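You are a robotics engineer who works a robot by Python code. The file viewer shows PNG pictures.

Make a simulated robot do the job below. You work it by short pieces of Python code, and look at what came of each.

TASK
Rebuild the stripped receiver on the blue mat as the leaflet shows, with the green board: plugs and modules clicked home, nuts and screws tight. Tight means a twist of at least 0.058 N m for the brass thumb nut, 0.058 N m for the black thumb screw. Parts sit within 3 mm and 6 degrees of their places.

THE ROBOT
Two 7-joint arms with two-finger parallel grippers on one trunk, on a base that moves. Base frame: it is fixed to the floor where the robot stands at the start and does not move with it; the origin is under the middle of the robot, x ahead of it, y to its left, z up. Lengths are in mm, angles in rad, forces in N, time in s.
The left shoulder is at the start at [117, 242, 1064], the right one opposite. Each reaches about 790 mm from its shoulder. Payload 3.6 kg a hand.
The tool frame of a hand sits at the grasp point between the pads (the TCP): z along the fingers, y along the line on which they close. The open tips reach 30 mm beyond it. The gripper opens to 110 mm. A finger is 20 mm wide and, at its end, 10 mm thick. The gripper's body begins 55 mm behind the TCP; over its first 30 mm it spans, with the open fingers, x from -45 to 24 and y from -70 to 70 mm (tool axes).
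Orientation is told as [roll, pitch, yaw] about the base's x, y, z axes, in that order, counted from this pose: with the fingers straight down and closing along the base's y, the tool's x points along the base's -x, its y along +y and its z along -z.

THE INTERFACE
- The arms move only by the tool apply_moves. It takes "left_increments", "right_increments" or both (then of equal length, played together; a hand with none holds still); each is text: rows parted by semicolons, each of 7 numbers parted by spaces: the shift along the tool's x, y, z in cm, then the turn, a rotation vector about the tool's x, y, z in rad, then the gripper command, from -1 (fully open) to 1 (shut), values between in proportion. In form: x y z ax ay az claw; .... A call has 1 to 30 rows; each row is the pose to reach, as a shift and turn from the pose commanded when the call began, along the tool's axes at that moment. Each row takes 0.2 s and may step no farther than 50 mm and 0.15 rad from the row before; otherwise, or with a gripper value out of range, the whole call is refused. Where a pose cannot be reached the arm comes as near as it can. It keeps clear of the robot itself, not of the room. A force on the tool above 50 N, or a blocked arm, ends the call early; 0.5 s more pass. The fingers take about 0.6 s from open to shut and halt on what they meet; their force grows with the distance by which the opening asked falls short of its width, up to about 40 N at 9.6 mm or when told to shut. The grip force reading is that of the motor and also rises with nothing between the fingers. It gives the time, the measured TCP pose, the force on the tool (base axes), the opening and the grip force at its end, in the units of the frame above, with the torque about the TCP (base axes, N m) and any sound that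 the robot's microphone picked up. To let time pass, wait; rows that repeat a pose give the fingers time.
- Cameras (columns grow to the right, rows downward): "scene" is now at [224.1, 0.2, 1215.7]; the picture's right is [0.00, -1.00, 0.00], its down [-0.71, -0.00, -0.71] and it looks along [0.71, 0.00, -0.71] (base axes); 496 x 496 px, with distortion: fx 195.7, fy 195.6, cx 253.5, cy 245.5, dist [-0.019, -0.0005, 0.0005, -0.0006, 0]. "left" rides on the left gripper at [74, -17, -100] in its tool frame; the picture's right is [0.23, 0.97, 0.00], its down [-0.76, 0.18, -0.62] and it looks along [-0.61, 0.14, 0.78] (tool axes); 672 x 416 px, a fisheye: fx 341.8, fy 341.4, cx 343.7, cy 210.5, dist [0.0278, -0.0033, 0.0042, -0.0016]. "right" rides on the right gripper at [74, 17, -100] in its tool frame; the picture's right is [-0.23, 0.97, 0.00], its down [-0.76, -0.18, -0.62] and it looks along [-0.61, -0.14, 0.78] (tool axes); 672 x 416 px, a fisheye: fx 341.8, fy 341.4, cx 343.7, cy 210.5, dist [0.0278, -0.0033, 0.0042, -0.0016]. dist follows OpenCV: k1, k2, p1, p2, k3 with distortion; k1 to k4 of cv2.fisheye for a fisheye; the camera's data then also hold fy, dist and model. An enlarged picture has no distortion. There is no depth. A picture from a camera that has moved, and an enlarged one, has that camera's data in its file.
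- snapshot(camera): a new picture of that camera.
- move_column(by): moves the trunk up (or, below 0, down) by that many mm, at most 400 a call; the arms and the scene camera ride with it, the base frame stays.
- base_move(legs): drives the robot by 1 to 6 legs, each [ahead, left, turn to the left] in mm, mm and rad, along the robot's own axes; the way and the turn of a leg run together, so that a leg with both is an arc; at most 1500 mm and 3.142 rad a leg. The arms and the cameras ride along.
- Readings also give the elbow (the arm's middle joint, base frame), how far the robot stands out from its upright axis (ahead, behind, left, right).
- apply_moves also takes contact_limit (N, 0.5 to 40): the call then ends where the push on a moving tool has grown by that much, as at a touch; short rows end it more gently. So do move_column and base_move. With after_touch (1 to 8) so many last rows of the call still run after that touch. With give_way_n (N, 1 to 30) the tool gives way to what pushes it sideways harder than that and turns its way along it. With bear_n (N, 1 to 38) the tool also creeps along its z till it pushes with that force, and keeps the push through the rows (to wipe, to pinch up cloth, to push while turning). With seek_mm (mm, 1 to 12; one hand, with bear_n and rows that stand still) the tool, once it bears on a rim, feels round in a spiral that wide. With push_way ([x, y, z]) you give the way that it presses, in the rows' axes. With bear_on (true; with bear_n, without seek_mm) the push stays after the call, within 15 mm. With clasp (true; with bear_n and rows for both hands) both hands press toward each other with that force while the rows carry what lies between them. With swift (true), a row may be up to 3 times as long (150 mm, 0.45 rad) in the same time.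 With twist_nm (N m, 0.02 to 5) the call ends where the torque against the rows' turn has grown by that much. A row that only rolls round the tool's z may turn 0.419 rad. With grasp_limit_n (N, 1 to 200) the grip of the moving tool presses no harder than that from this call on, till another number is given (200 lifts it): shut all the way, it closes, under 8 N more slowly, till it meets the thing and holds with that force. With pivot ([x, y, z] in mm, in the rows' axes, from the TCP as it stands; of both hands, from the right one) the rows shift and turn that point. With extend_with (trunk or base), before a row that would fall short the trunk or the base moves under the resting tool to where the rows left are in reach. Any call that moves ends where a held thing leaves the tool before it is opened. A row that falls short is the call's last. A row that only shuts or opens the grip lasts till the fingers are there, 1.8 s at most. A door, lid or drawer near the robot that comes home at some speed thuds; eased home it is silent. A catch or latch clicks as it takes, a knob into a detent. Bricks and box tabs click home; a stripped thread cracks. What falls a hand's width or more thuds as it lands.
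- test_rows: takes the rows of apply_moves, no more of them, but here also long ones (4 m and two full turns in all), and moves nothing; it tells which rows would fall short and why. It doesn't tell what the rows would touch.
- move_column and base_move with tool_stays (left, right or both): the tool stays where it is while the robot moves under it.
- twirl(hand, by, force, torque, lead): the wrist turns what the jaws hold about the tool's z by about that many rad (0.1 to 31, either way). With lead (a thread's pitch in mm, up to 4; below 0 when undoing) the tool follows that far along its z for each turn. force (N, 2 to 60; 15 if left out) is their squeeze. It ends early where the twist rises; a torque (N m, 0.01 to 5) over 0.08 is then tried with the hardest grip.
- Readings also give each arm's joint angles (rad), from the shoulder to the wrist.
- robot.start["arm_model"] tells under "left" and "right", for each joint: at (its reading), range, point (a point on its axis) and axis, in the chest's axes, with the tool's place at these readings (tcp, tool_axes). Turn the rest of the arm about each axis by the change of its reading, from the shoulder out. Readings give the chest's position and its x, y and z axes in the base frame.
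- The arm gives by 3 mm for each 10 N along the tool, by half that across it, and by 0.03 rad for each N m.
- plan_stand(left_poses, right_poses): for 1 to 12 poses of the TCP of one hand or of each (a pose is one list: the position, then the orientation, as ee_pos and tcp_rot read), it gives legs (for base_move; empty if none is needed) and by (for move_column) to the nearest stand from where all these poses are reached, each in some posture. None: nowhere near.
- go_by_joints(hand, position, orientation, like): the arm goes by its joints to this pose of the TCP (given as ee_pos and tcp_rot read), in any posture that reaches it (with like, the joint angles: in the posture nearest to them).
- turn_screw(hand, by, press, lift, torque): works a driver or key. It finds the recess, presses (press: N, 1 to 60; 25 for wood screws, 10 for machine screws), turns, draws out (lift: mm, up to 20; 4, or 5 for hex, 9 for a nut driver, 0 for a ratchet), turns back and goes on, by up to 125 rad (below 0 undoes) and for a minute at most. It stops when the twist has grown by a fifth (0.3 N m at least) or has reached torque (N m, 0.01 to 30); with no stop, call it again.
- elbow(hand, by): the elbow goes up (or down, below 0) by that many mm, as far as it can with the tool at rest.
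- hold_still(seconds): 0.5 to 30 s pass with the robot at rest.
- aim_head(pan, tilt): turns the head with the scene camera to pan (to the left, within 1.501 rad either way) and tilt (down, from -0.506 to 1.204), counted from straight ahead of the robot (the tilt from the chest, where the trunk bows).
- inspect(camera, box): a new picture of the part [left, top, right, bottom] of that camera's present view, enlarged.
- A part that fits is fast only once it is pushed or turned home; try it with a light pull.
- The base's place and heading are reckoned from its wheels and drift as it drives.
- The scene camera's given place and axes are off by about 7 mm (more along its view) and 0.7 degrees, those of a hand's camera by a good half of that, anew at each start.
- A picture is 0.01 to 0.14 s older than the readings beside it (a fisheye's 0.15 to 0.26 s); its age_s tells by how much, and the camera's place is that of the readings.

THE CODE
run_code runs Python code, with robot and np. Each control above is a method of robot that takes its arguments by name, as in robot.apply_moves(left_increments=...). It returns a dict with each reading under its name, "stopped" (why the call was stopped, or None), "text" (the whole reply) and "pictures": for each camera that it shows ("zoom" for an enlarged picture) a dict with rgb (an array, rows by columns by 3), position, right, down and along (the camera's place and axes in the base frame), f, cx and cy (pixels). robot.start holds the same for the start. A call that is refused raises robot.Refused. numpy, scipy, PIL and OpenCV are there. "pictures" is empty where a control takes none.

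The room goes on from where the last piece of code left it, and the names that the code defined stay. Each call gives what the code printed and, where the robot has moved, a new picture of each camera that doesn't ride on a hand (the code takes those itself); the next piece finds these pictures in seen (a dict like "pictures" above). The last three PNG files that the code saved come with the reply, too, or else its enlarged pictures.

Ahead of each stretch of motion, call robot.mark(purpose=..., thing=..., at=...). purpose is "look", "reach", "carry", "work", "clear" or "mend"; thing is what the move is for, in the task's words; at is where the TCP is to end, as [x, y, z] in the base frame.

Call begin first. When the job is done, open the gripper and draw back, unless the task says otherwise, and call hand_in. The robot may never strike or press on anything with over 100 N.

Request:
begin()

```text
The code runs in /workdir/runs/start0.
time_s: 0.0
left_ee_pos: [473.1, 227.2, 1071.9]
left_tcp_rot: [0.0, -0.001, 0.002]
left_ft_force: [0.2, -0.4, 0.4]
left_torque: [-0.02, 0.01, -0.03]
left_gripper_width: 110.0
left_grip_force: 0.2
left_joint angles: [2.438, 0.843, -1.674, 1.855, 2.845, -2.234, 1.841]
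left_elbow: [306.5, 454.5, 1191.1]
right_ee_pos: [403.9, -82.1, 1115.4]
right_tcp_rot: [-0.002, 0.001, -0.001]
right_ft_force: [0.2, 0.1, -0.6]
right_torque: [0.0, 0.01, 0.01]
right_gripper_width: 110.0
right_grip_force: 0.0
right_joint angles: [2.529, 0.48, -1.546, 1.857, -1.616, 2.117, -2.435]
right_elbow: [341.9, -359.4, 1250.5]
trunk travel left (down, up): [-182.0, 581.0]
robot x, y, heading: [-3.0, 3.0, -0.0]
stands out: [528.0, 270.0, 523.0, 417.0]
chest position: [98.6, -0.5, 1068.0]
chest axes: [[0.9621, 0.0, -0.2728], [0.0, 1.0, -0.0001], [0.2728, 0.0001, 0.9621]]
head pan, tilt: [0.002, 0.784]
at 0 s; pictures: scene
```

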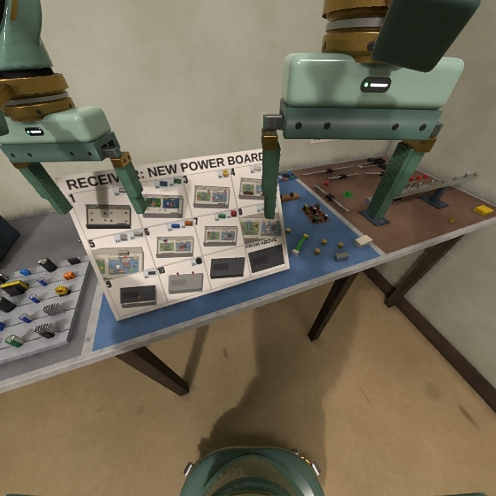

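```python
from PIL import Image
import cv2, json
print(robot.start.keys())
print(robot.start["arm_model"])
def save(p,name):
    Image.fromarray(np.asarray(p['rgb']).astype(np.uint8)).save(name)
r=robot.inspect(camera='scene',box=[55,135,305,335])
print(r['text'])
print({k:v for k,v in r['pictures']['zoom'].items() if k!='rgb'}, r['pictures']['zoom']['rgb'].shape)
save(r['pictures']['zoom'],'a.png')
r=robot.snapshot(camera='left'); save(r['pictures']['left'],'b.png')
print({k:v for k,v in r['pictures']['left'].items() if k!='rgb'})
r=robot.snapshot(camera='right'); save(r['pictures']['right'],'c.png')
print(r['text'])
```

```text
dict_keys(['stopped', 'text', 'time_s', 'left_ee_pos', 'left_tcp_rot', 'left_ft_force', 'left_torque', 'left_gripper_width', 'left_grip_force', 'left_joint angles', 'left_elbow', 'right_ee_pos', 'right_tcp_rot', 'right_ft_force', 'right_torque', 'right_gripper_width', 'right_grip_force', 'right_joint angles', 'right_elbow', 'trunk travel left (down, up)', 'robot x, y, heading', 'stands out', 'chest position', 'chest axes', 'head pan, tilt', 'pictures', 'arm_model'])
{'left': {'at': [2.43788, 0.84317, -1.67325, 1.85459, 2.84524, -2.23437, 1.84202], 'range': [[-1.15192, 2.96706], [-0.40143, 2.56563], [-2.56563, 2.56563], [0.03491, 2.51327], [-2.86234, 2.86234], [-2.86234, 2.86234], [-3.00197, 3.00197]], 'point': [[19.3, 173.6, 0.1], [19.3, 241.6, 0.1], [59.5, 311.5, 47.6], [169.7, 455.3, 173.1], [224.6, 393.0, 222.5], [306.0, 227.7, 288.8], [321.0, 227.7, 235.9]], 'axis': [[0.0, -1.0, -0.0001], [-0.7629, -0.0001, 0.6465], [-0.43, -0.7467, -0.5075], [0.7095, 0.0681, -0.7014], [-0.4156, 0.8442, -0.3384], [-0.9394, 0.2314, 0.253], [-0.2733, 0.0003, 0.9619]], 'slides': [False, False, False, False, False, False, False], 'tcp': [357.9, 227.6, 106.0], 'tool_axes':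 [[-0.9619, -0.0009, -0.2733], [-0.0008, 1.0, -0.0005], [0.2733, -0.0003, -0.9619]]}, 'right': {'at': [2.52846, 0.48014, -1.54584, 1.85755, -1.61565, 2.11743, -2.43404], 'range': [[-1.15192, 2.96706], [-0.40143, 2.56563], [-2.56563, 2.56563], [0.03491, 2.51327], [-2.86234, 2.86234], [-2.86234, 2.86234], [-3.00197, 3.00197]], 'point': [[19.3, -173.8, 0.1], [19.3, -241.8, 0.1], [67.0, -285.0, 68.0], [185.5, -360.1, 238.0], [210.1, -275.3, 277.2], [227.9, -83.1, 310.7], [242.9, -83.1, 257.8]], 'axis': [[0.0, -1.0, -0.0001], [0.8182, 0.0001, -0.5749], [0.5099, -0.462, 0.7257], [-0.8246, -0.0222, 0.5653], [0.0908, 0.9811, 0.1709], [-0.4056, 0.6579, -0.6345], [0.2723, 0.0001, -0.9622]], 'slides': [False, False, False, False, False, False, False], 'tcp': [279.7, -83.1, 127.9], 'tool_axes': [[-0.9622, -0.0003, -0.2723], [-0.0003, 1.0, 0.0], [0.2723, 0.0001, -0.9622]]}}
1.94 times; it has an f, cx and cy of its own
{'position': array([2.2410e+02, 2.0000e-01, 1.2157e+03]), 'right': array([ 2.e-03, -1.e+00,  1.e-04]), 'down': array([-0.7068, -0.0014, -0.7074]), 'along': array([ 0.7074,  0.0013, -0.7068]), 'f': 379.3, 'cx': 395.2, 'cy': 269.4, 'age_s': 0.048} (496, 496, 3)
{'position': array([ 398.9,  209.6, 1173.4]), 'right': array([-2.275e-01,  9.738e-01,  1.000e-04]), 'down': array([0.7615, 0.1778, 0.6233]), 'along': array([ 0.607 ,  0.1418, -0.782 ]), 'f': 341.8, 'cx': 343.7, 'cy': 210.5, 'fy': 341.4, 'dist': array([ 0.0278, -0.0033,  0.0042, -0.0016]), 'model': 'fisheye', 'age_s': 0.221}
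taken
at 0 s; pictures: a.png, b.png, c.png
```

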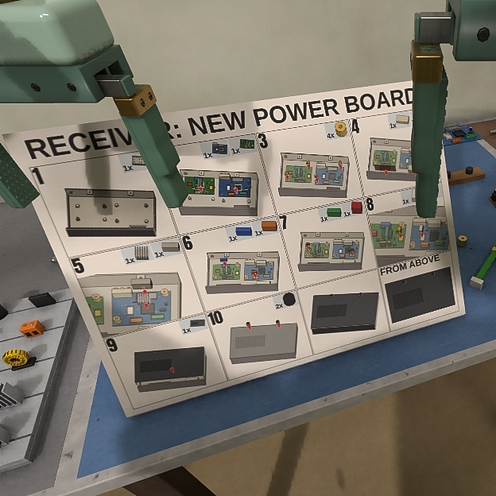

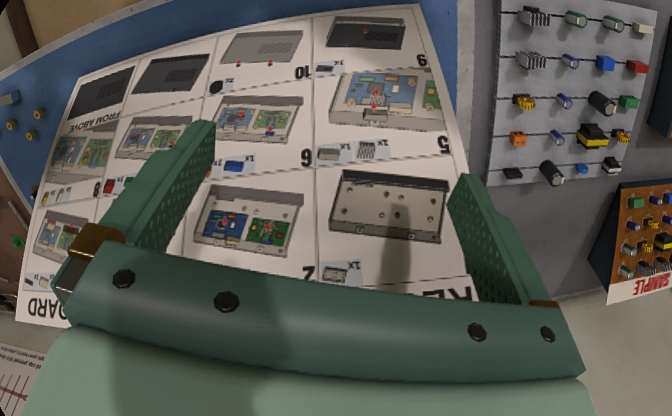

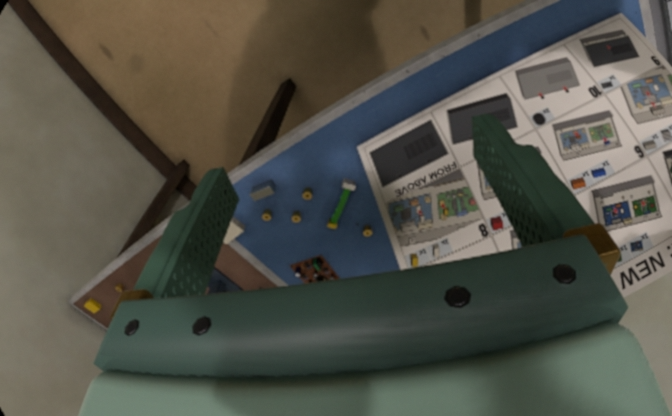

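```python
def zoom(cam,box,name=None,scale=2):
    r=robot.inspect(camera=cam,box=box)
    p=r['pictures']['zoom']
    if name:
        im=Image.fromarray(np.asarray(p['rgb']).astype(np.uint8))
        if scale!=1: im=im.resize((int(im.width*scale),int(im.height*scale)),Image.LANCZOS)
        im.save(name)
    return p
zoom('scene',[65,165,185,265],'a.png')
zoom('scene',[175,145,295,255],'b.png')
zoom('scene',[270,150,390,280],'c.png')
```

```text
at 0 s; pictures: a.png, b.png, c.png
```

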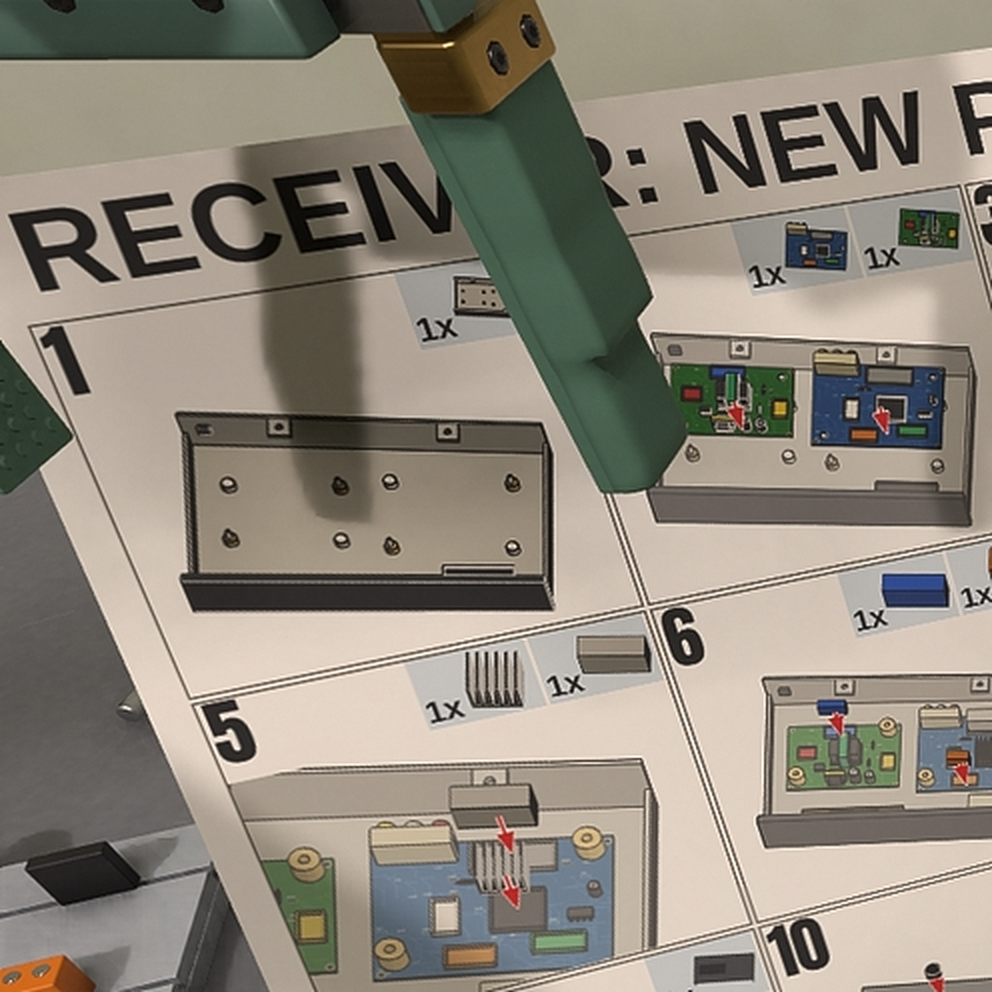

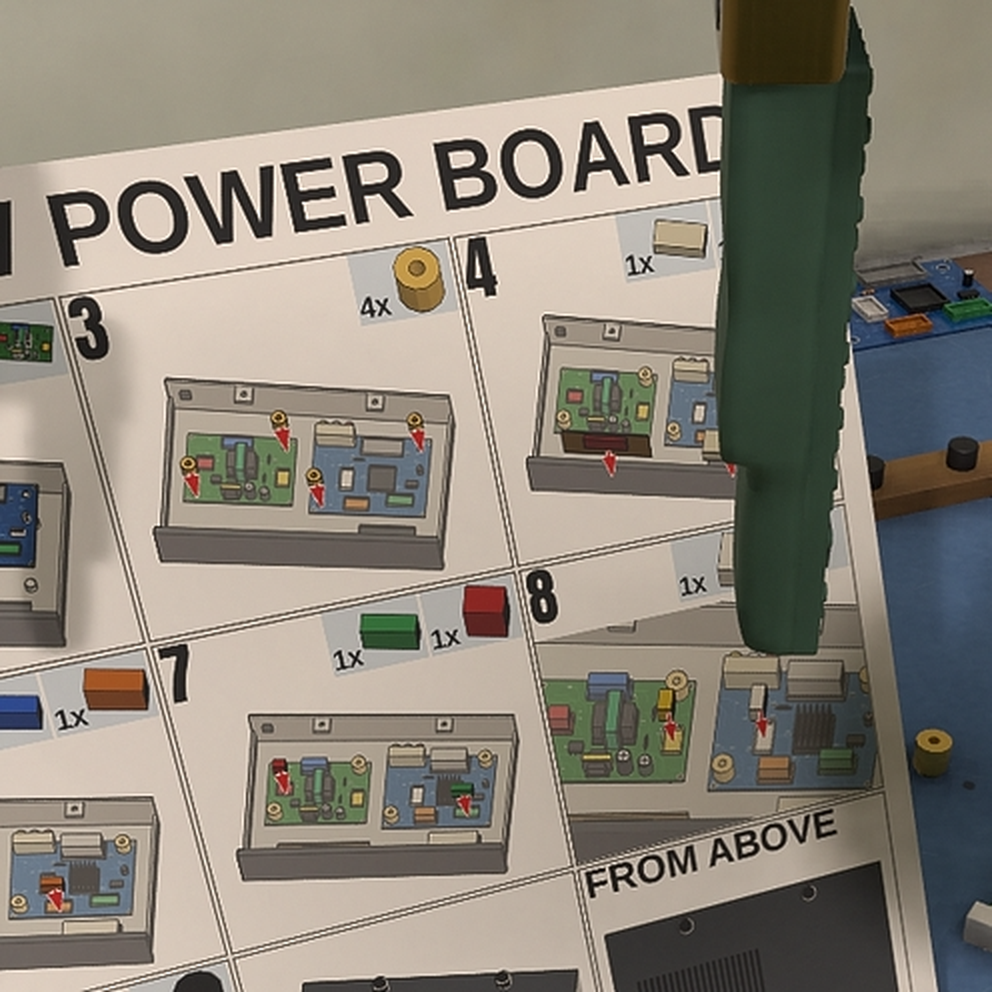

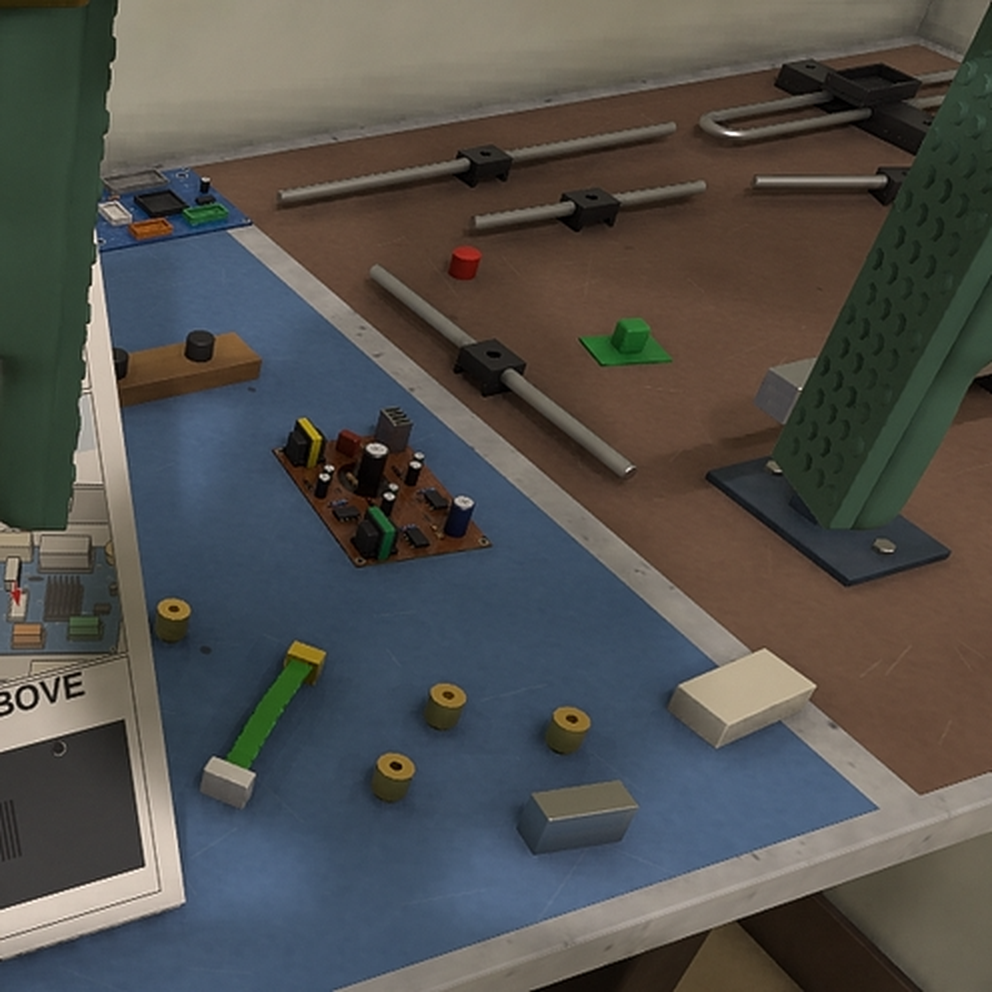

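```python
zoom('scene',[85,225,205,325],'a.png')
zoom('scene',[185,205,295,305],'b.png')
zoom('left',[0,0,480,340],'c.png')
```

```text
at 0 s; pictures: a.png, b.png, c.png
```

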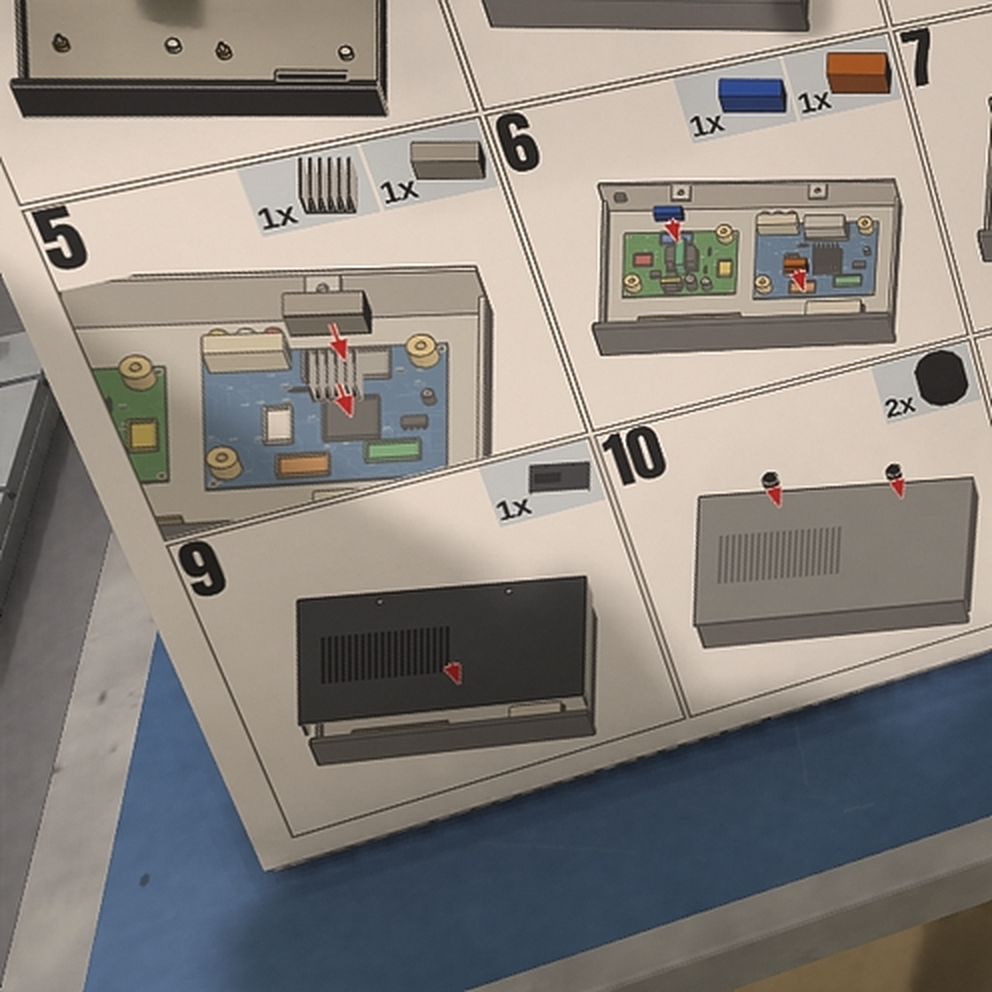

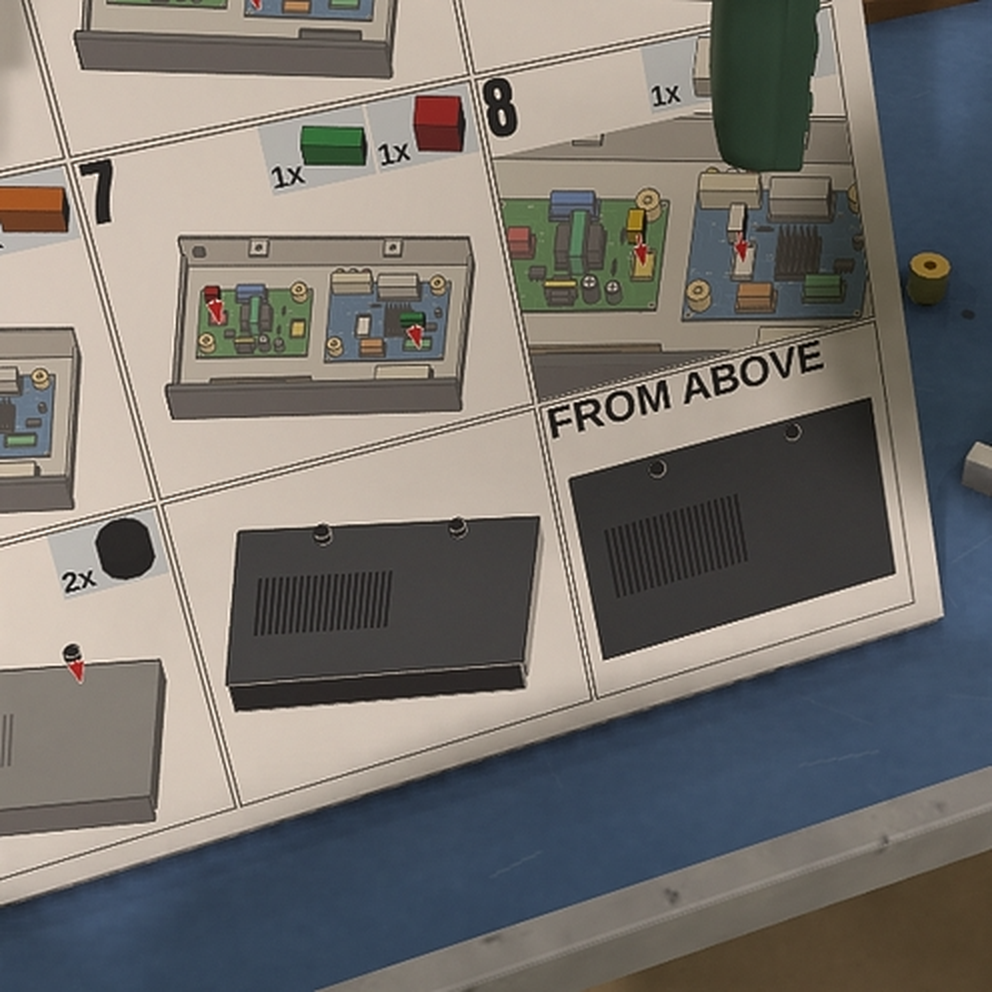

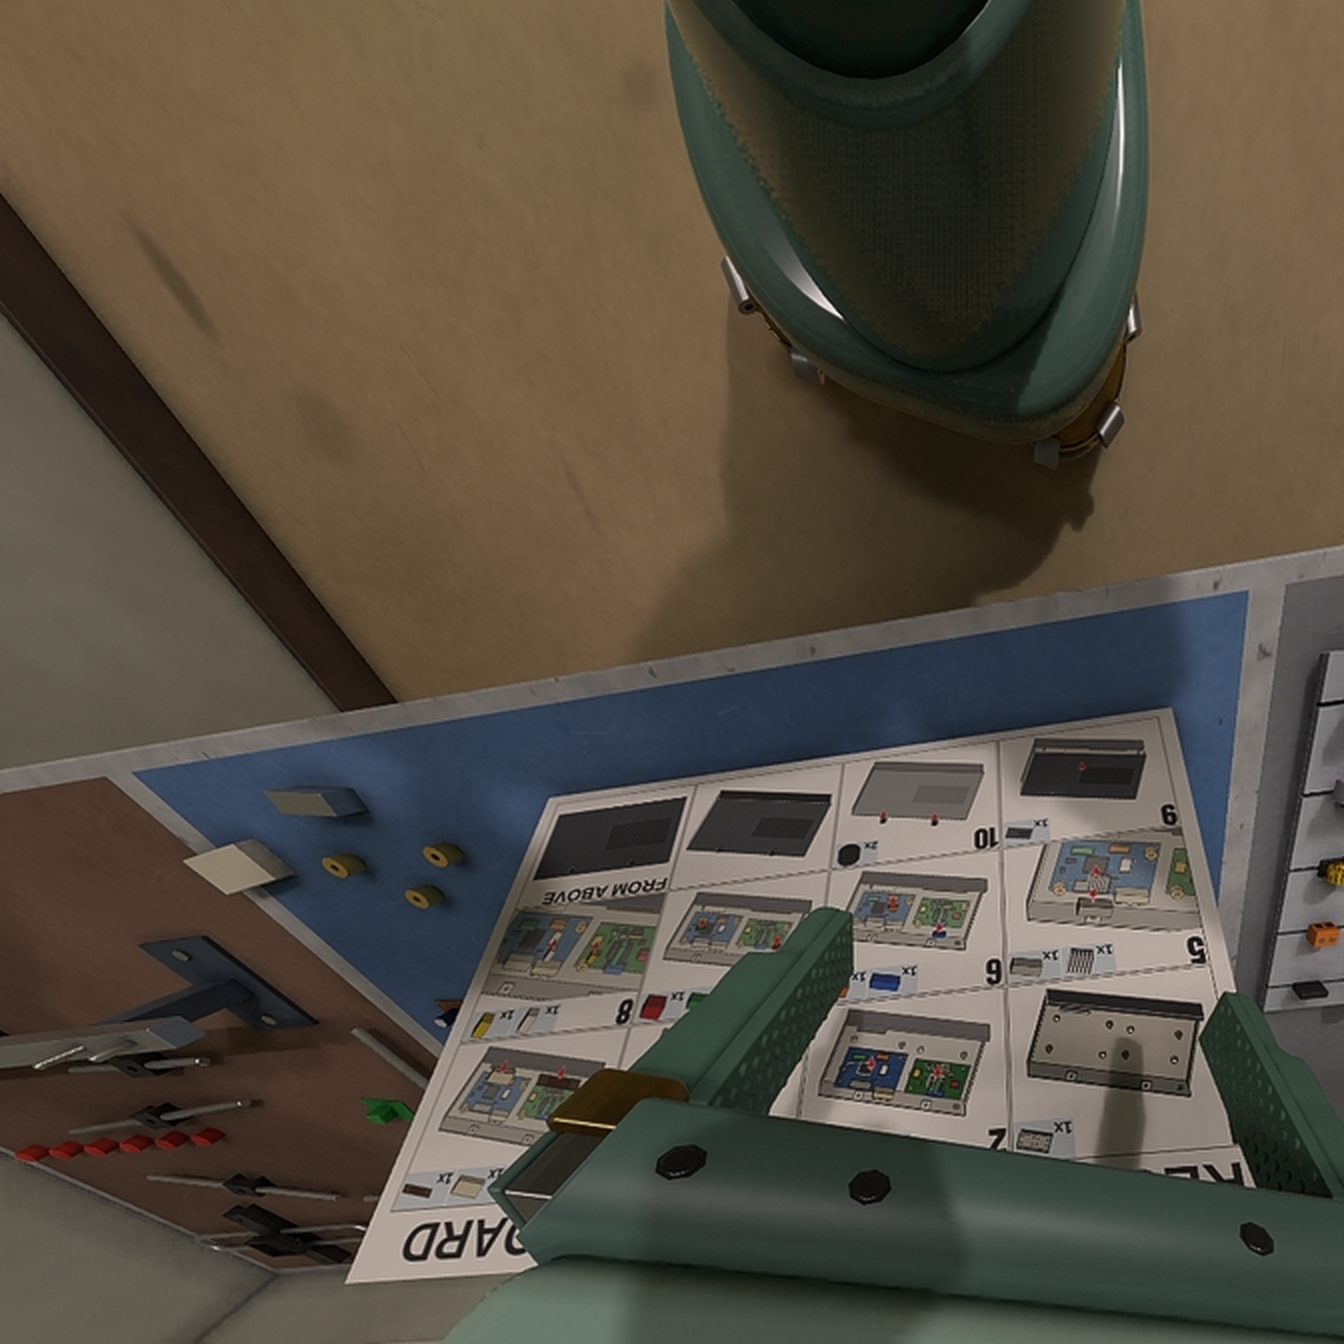

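```python
def ray(p,u,v):
    f=p['f']; fy=p.get('fy',f)
    x=(u-p['cx'])/f; y=(v-p['cy'])/fy
    d=p.get('dist',None)
    if d is not None:
        K=np.array([[f,0,p['cx']],[0,fy,p['cy']],[0,0,1.]])
        pt=np.array([[[u,v]]],float)
        if p.get('model')=='fisheye':
            th_d=np.hypot(x,y); th=th_d
            for _ in range(30):
                th=th_d/(1+d[0]*th**2+d[1]*th**4+d[2]*th**6+d[3]*th**8)
            s=np.sin(th)/max(th_d,1e-9)
            w=x*s*np.array(p['right'])+y*s*np.array(p['down'])+np.cos(th)*np.array(p['along'])
            return np.array(p['position'],float), w/np.linalg.norm(w)
        else:
            x,y=cv2.undistortPoints(pt,K,np.array(d,float))[0,0]
    w=x*np.array(p['right'])+y*np.array(p['down'])+np.array(p['along'])
    return np.array(p['position'],float), w/np.linalg.norm(w)
def proj(p,X):
    X=np.array(X,float)-np.array(p['position'])
    x,y,z=X@np.array(p['right']),X@np.array(p['down']),X@np.array(p['along'])
    f=p['f']; fy=p.get('fy',f); d=p.get('dist',None)
    if d is None: return np.array([p['cx']+f*x/z,p['cy']+fy*y/z])
    if p.get('model')=='fisheye':
        r=np.hypot(x,y); th=np.arctan2(r,z); td=th*(1+d[0]*th**2+d[1]*th**4+d[2]*th**6+d[3]*th**8)
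        return np.array([p['cx']+f*td*x/r,p['cy']+fy*td*y/r])
    K=np.array([[f,0,p['cx']],[0,fy,p['cy']],[0,0,1.]])
    return cv2.projectPoints(np.array([[x,y,z]]),np.zeros(3),np.zeros(3),K,np.array(d,float))[0][0,0]
def tri(*rays):
    A=np.zeros((3,3)); b=np.zeros(3)
    for o,d in rays:
        M=np.eye(3)-np.outer(d,d); A+=M; b+=M@o
    X=np.linalg.solve(A,b)
    res=[np.linalg.norm((np.eye(3)-np.outer(d,d))@(X-o)) for o,d in rays]
    return X,np.round(res,1)
def onz(p,u,v,z):
    o,d=ray(p,u,v); return o+d*(z-o[2])/d[2]
np.set_printoptions(precision=1,suppress=True,linewidth=160)
S0=robot.snapshot(camera='scene')['pictures']['scene']
L0=robot.snapshot(camera='left')['pictures']['left']
R0=robot.snapshot(camera='right')['pictures']['right']
print({k:v for k,v in S0.items() if k!='rgb'})
print('leaf BR',tri(ray(S0,289,267),ray(L0,78,77),ray(R0,358,147)))
print('leaf BL',tri(ray(S0,117,321),ray(L0,417,4),ray(R0,620,13)))
print('leaf TR',tri(ray(S0,275,145),ray(L0,15,321)))
print('nut',tri(ray(S0,324,242),ray(R0,296,217)))
print('nut',tri(ray(S0,340,244),ray(R0,266,215)))
print('nut',tri(ray(S0,318,251),ray(R0,307,193)))
save(S0,'a.png')
zoom('right',[150,100,450,300],'b.png')
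zoom('scene',[0,180,130,400],'c.png')
```

```text
{'position': array([ 224.1,    0.2, 1215.7]), 'right': array([ 0., -1.,  0.]), 'down': array([-0.7, -0. , -0.7]), 'along': array([ 0.7,  0. , -0.7]), 'f': 195.7, 'cx': 253.5, 'cy': 245.5, 'fy': 195.6, 'dist': array([-0., -0.,  0., -0.,  0.]), 'model': 'radial', 'age_s': 0.048}
leaf BR (array([541.1, -93.4, 819.2]), array([2.8, 1.5, 3.4]))
leaf BL (array([401.8, 287.7, 814.6]), array([2.1, 4.1, 2.1]))
leaf TR (array([ 683.2,  -46.3, 1069.2]), array([0.5, 0.5]))
nut (array([ 635.2, -208.6,  818.3]), array([3.1, 3.1]))
nut (array([ 606.2, -241.7,  838.7]), array([4.2, 4.2]))
nut (array([ 588. , -176.4,  830.1]), array([2.3, 2.3]))
at 0 s; pictures: a.png, b.png, c.png
```

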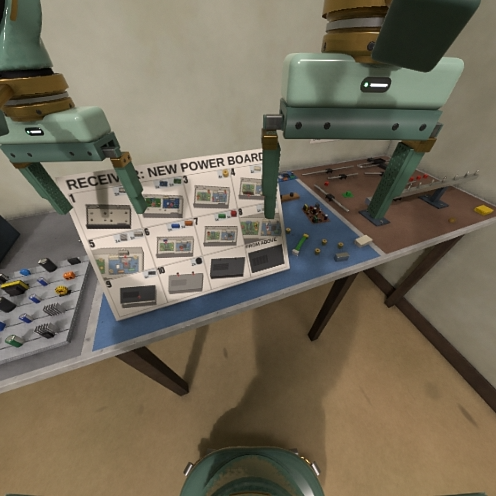

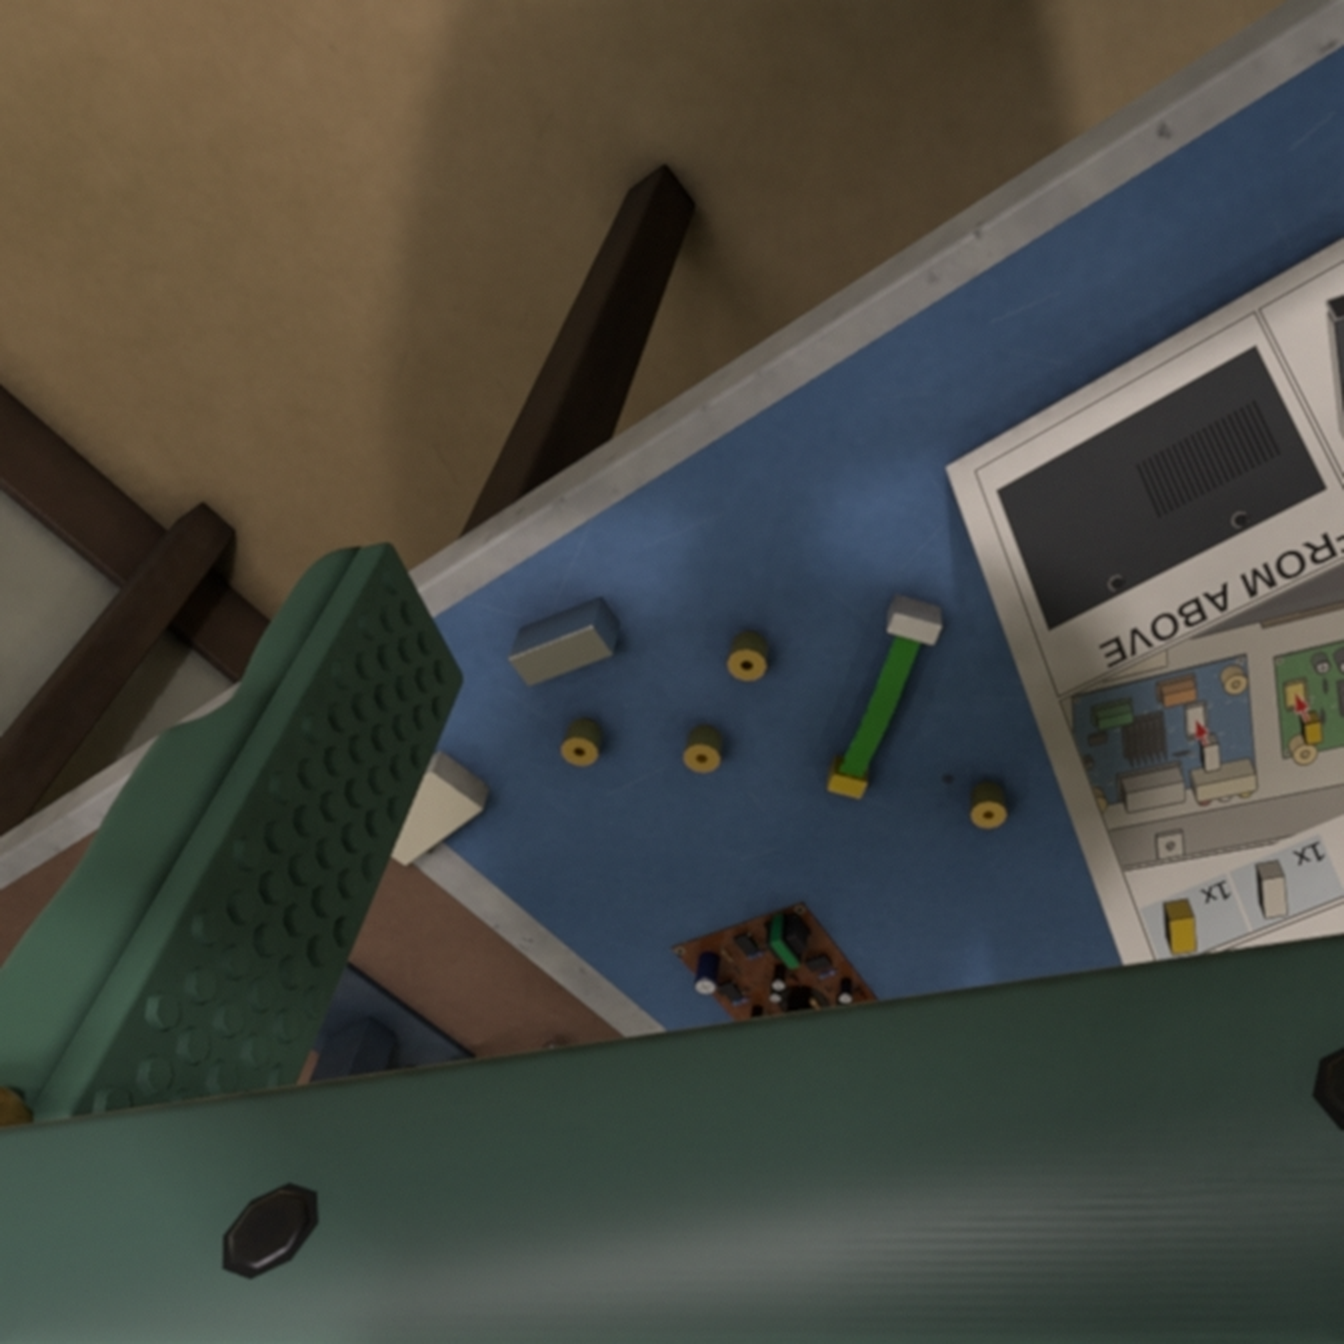

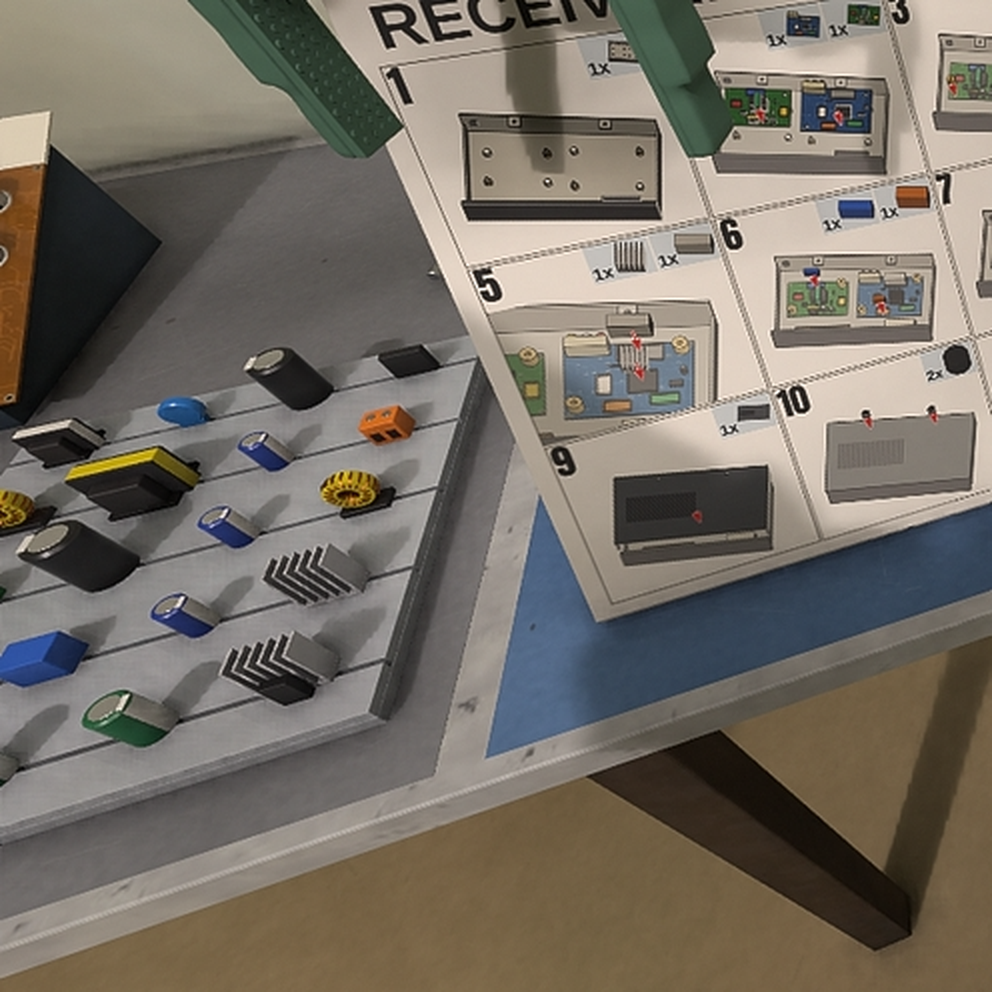

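```python
def zoomr(cam,box,name,scale=2,rot=False):
    p=zoom(cam,box)
    im=Image.fromarray(np.asarray(p['rgb']).astype(np.uint8))
    if rot: im=im.rotate(180)
    im=im.resize((int(im.width*scale),int(im.height*scale)),Image.LANCZOS); im.save(name); return p
zoomr('left',[10,195,120,305],'a.png',1.5,True)
zoomr('left',[180,170,320,290],'b.png',1.5,True)
zoomr('right',[380,175,500,275],'c.png',1.5,True)
```

```text
at 0 s; pictures: a.png, b.png, c.png
```

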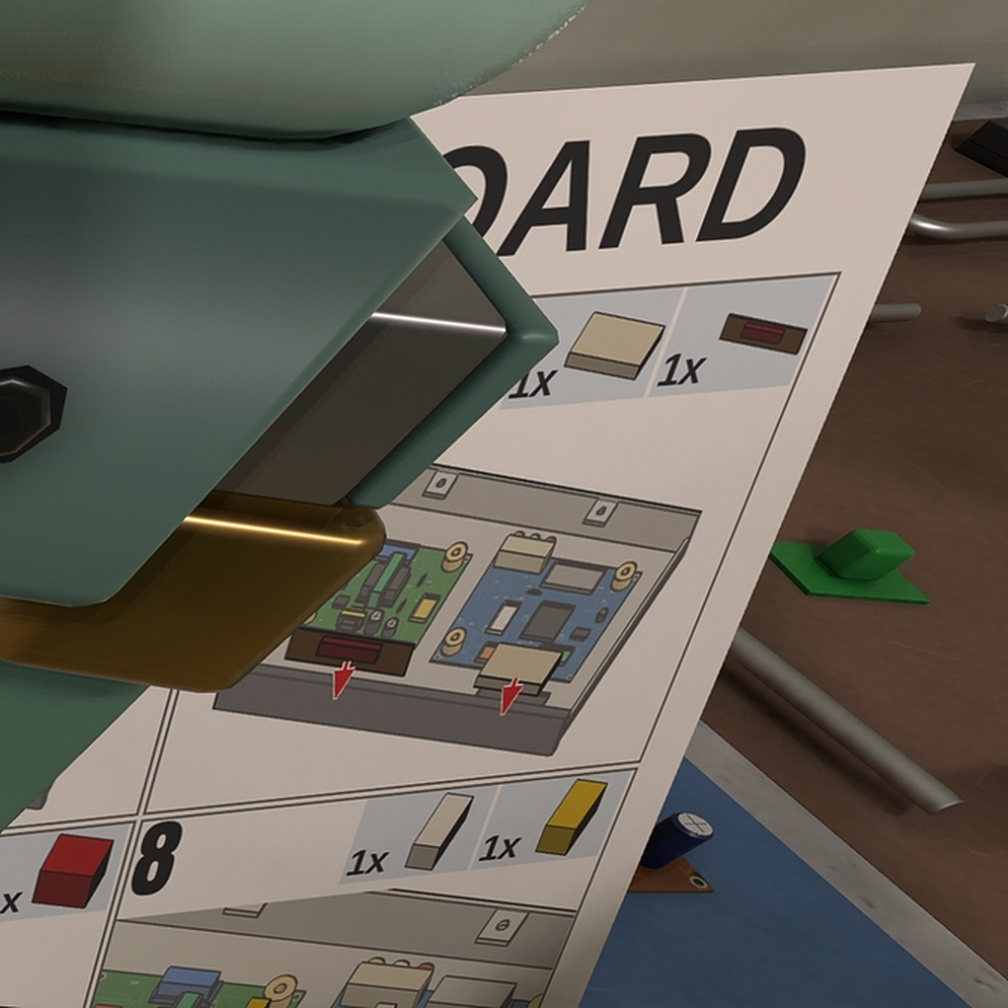

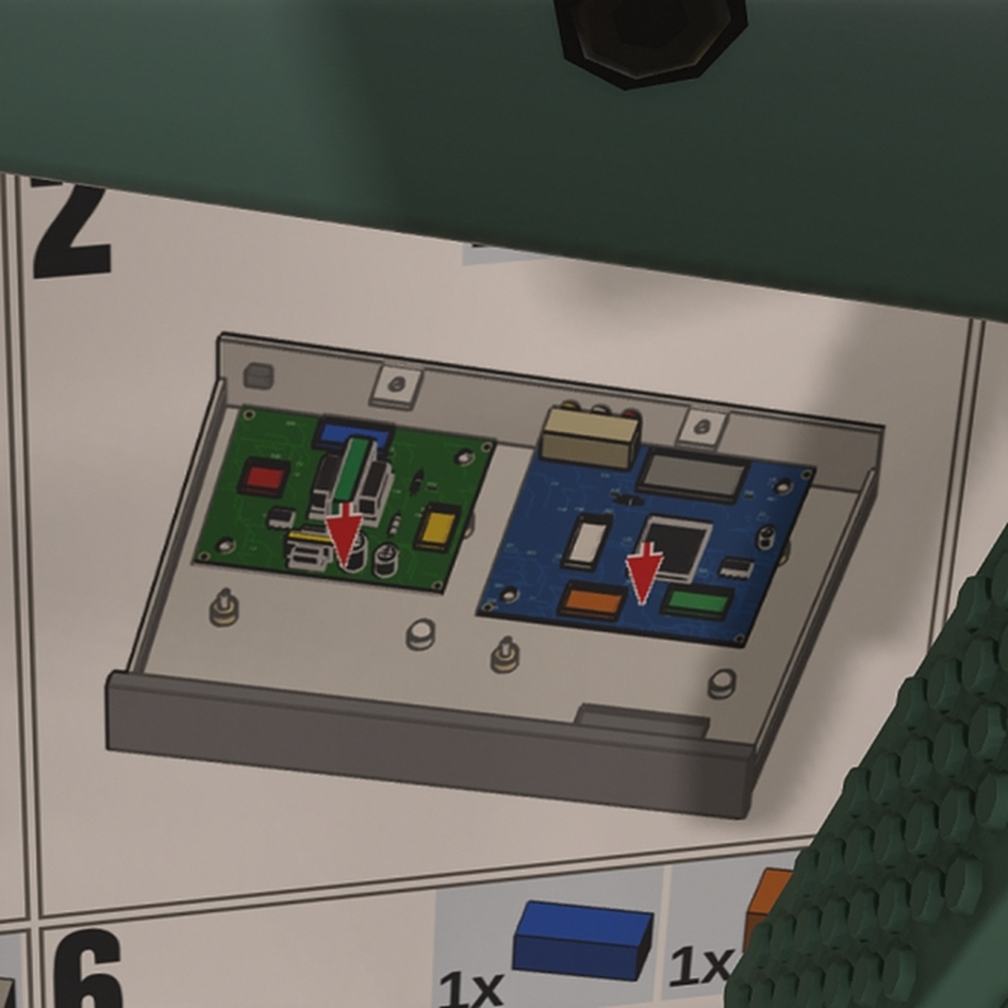

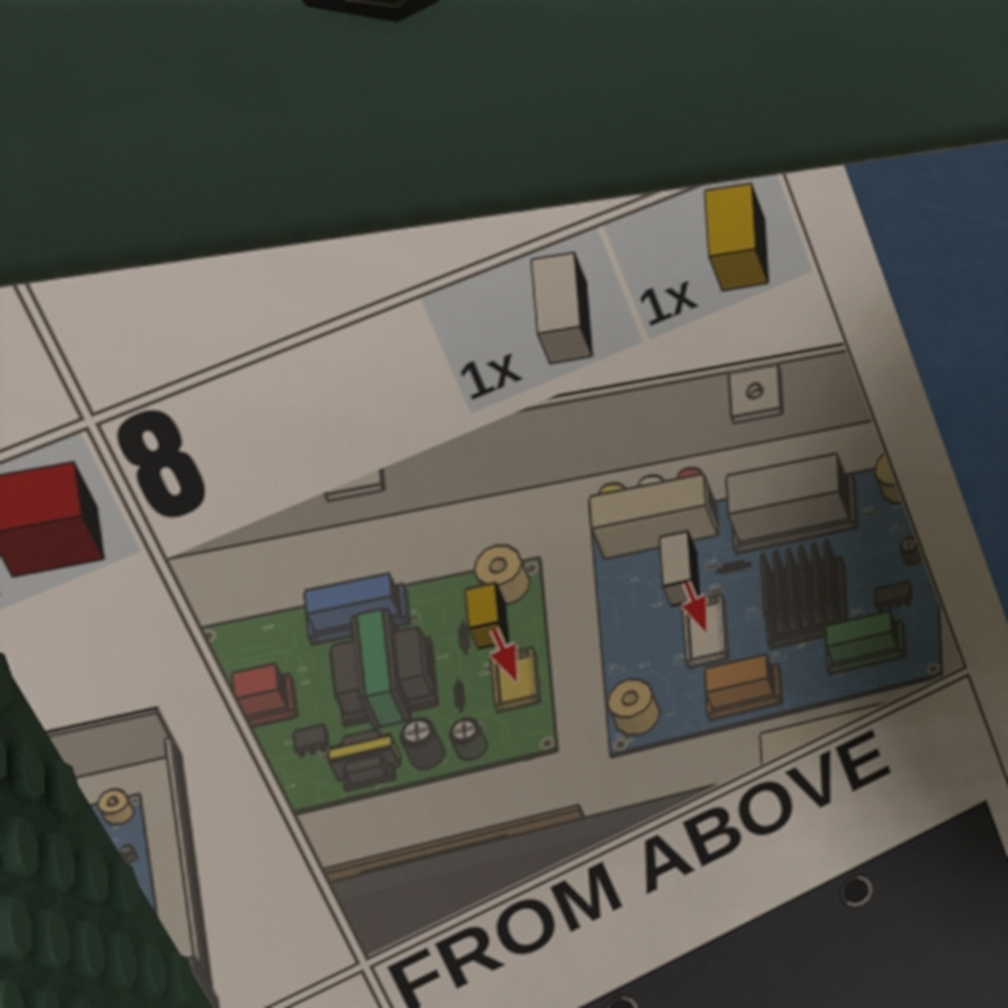

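```python
zoomr('left',[315,155,460,255],'a.png',1.5,True)
zoomr('left',[315,60,455,165],'b.png',1.5,True)
zoomr('scene',[228,160,290,222],'c.png',2)
```

```text
at 0 s; pictures: a.png, b.png, c.png
```

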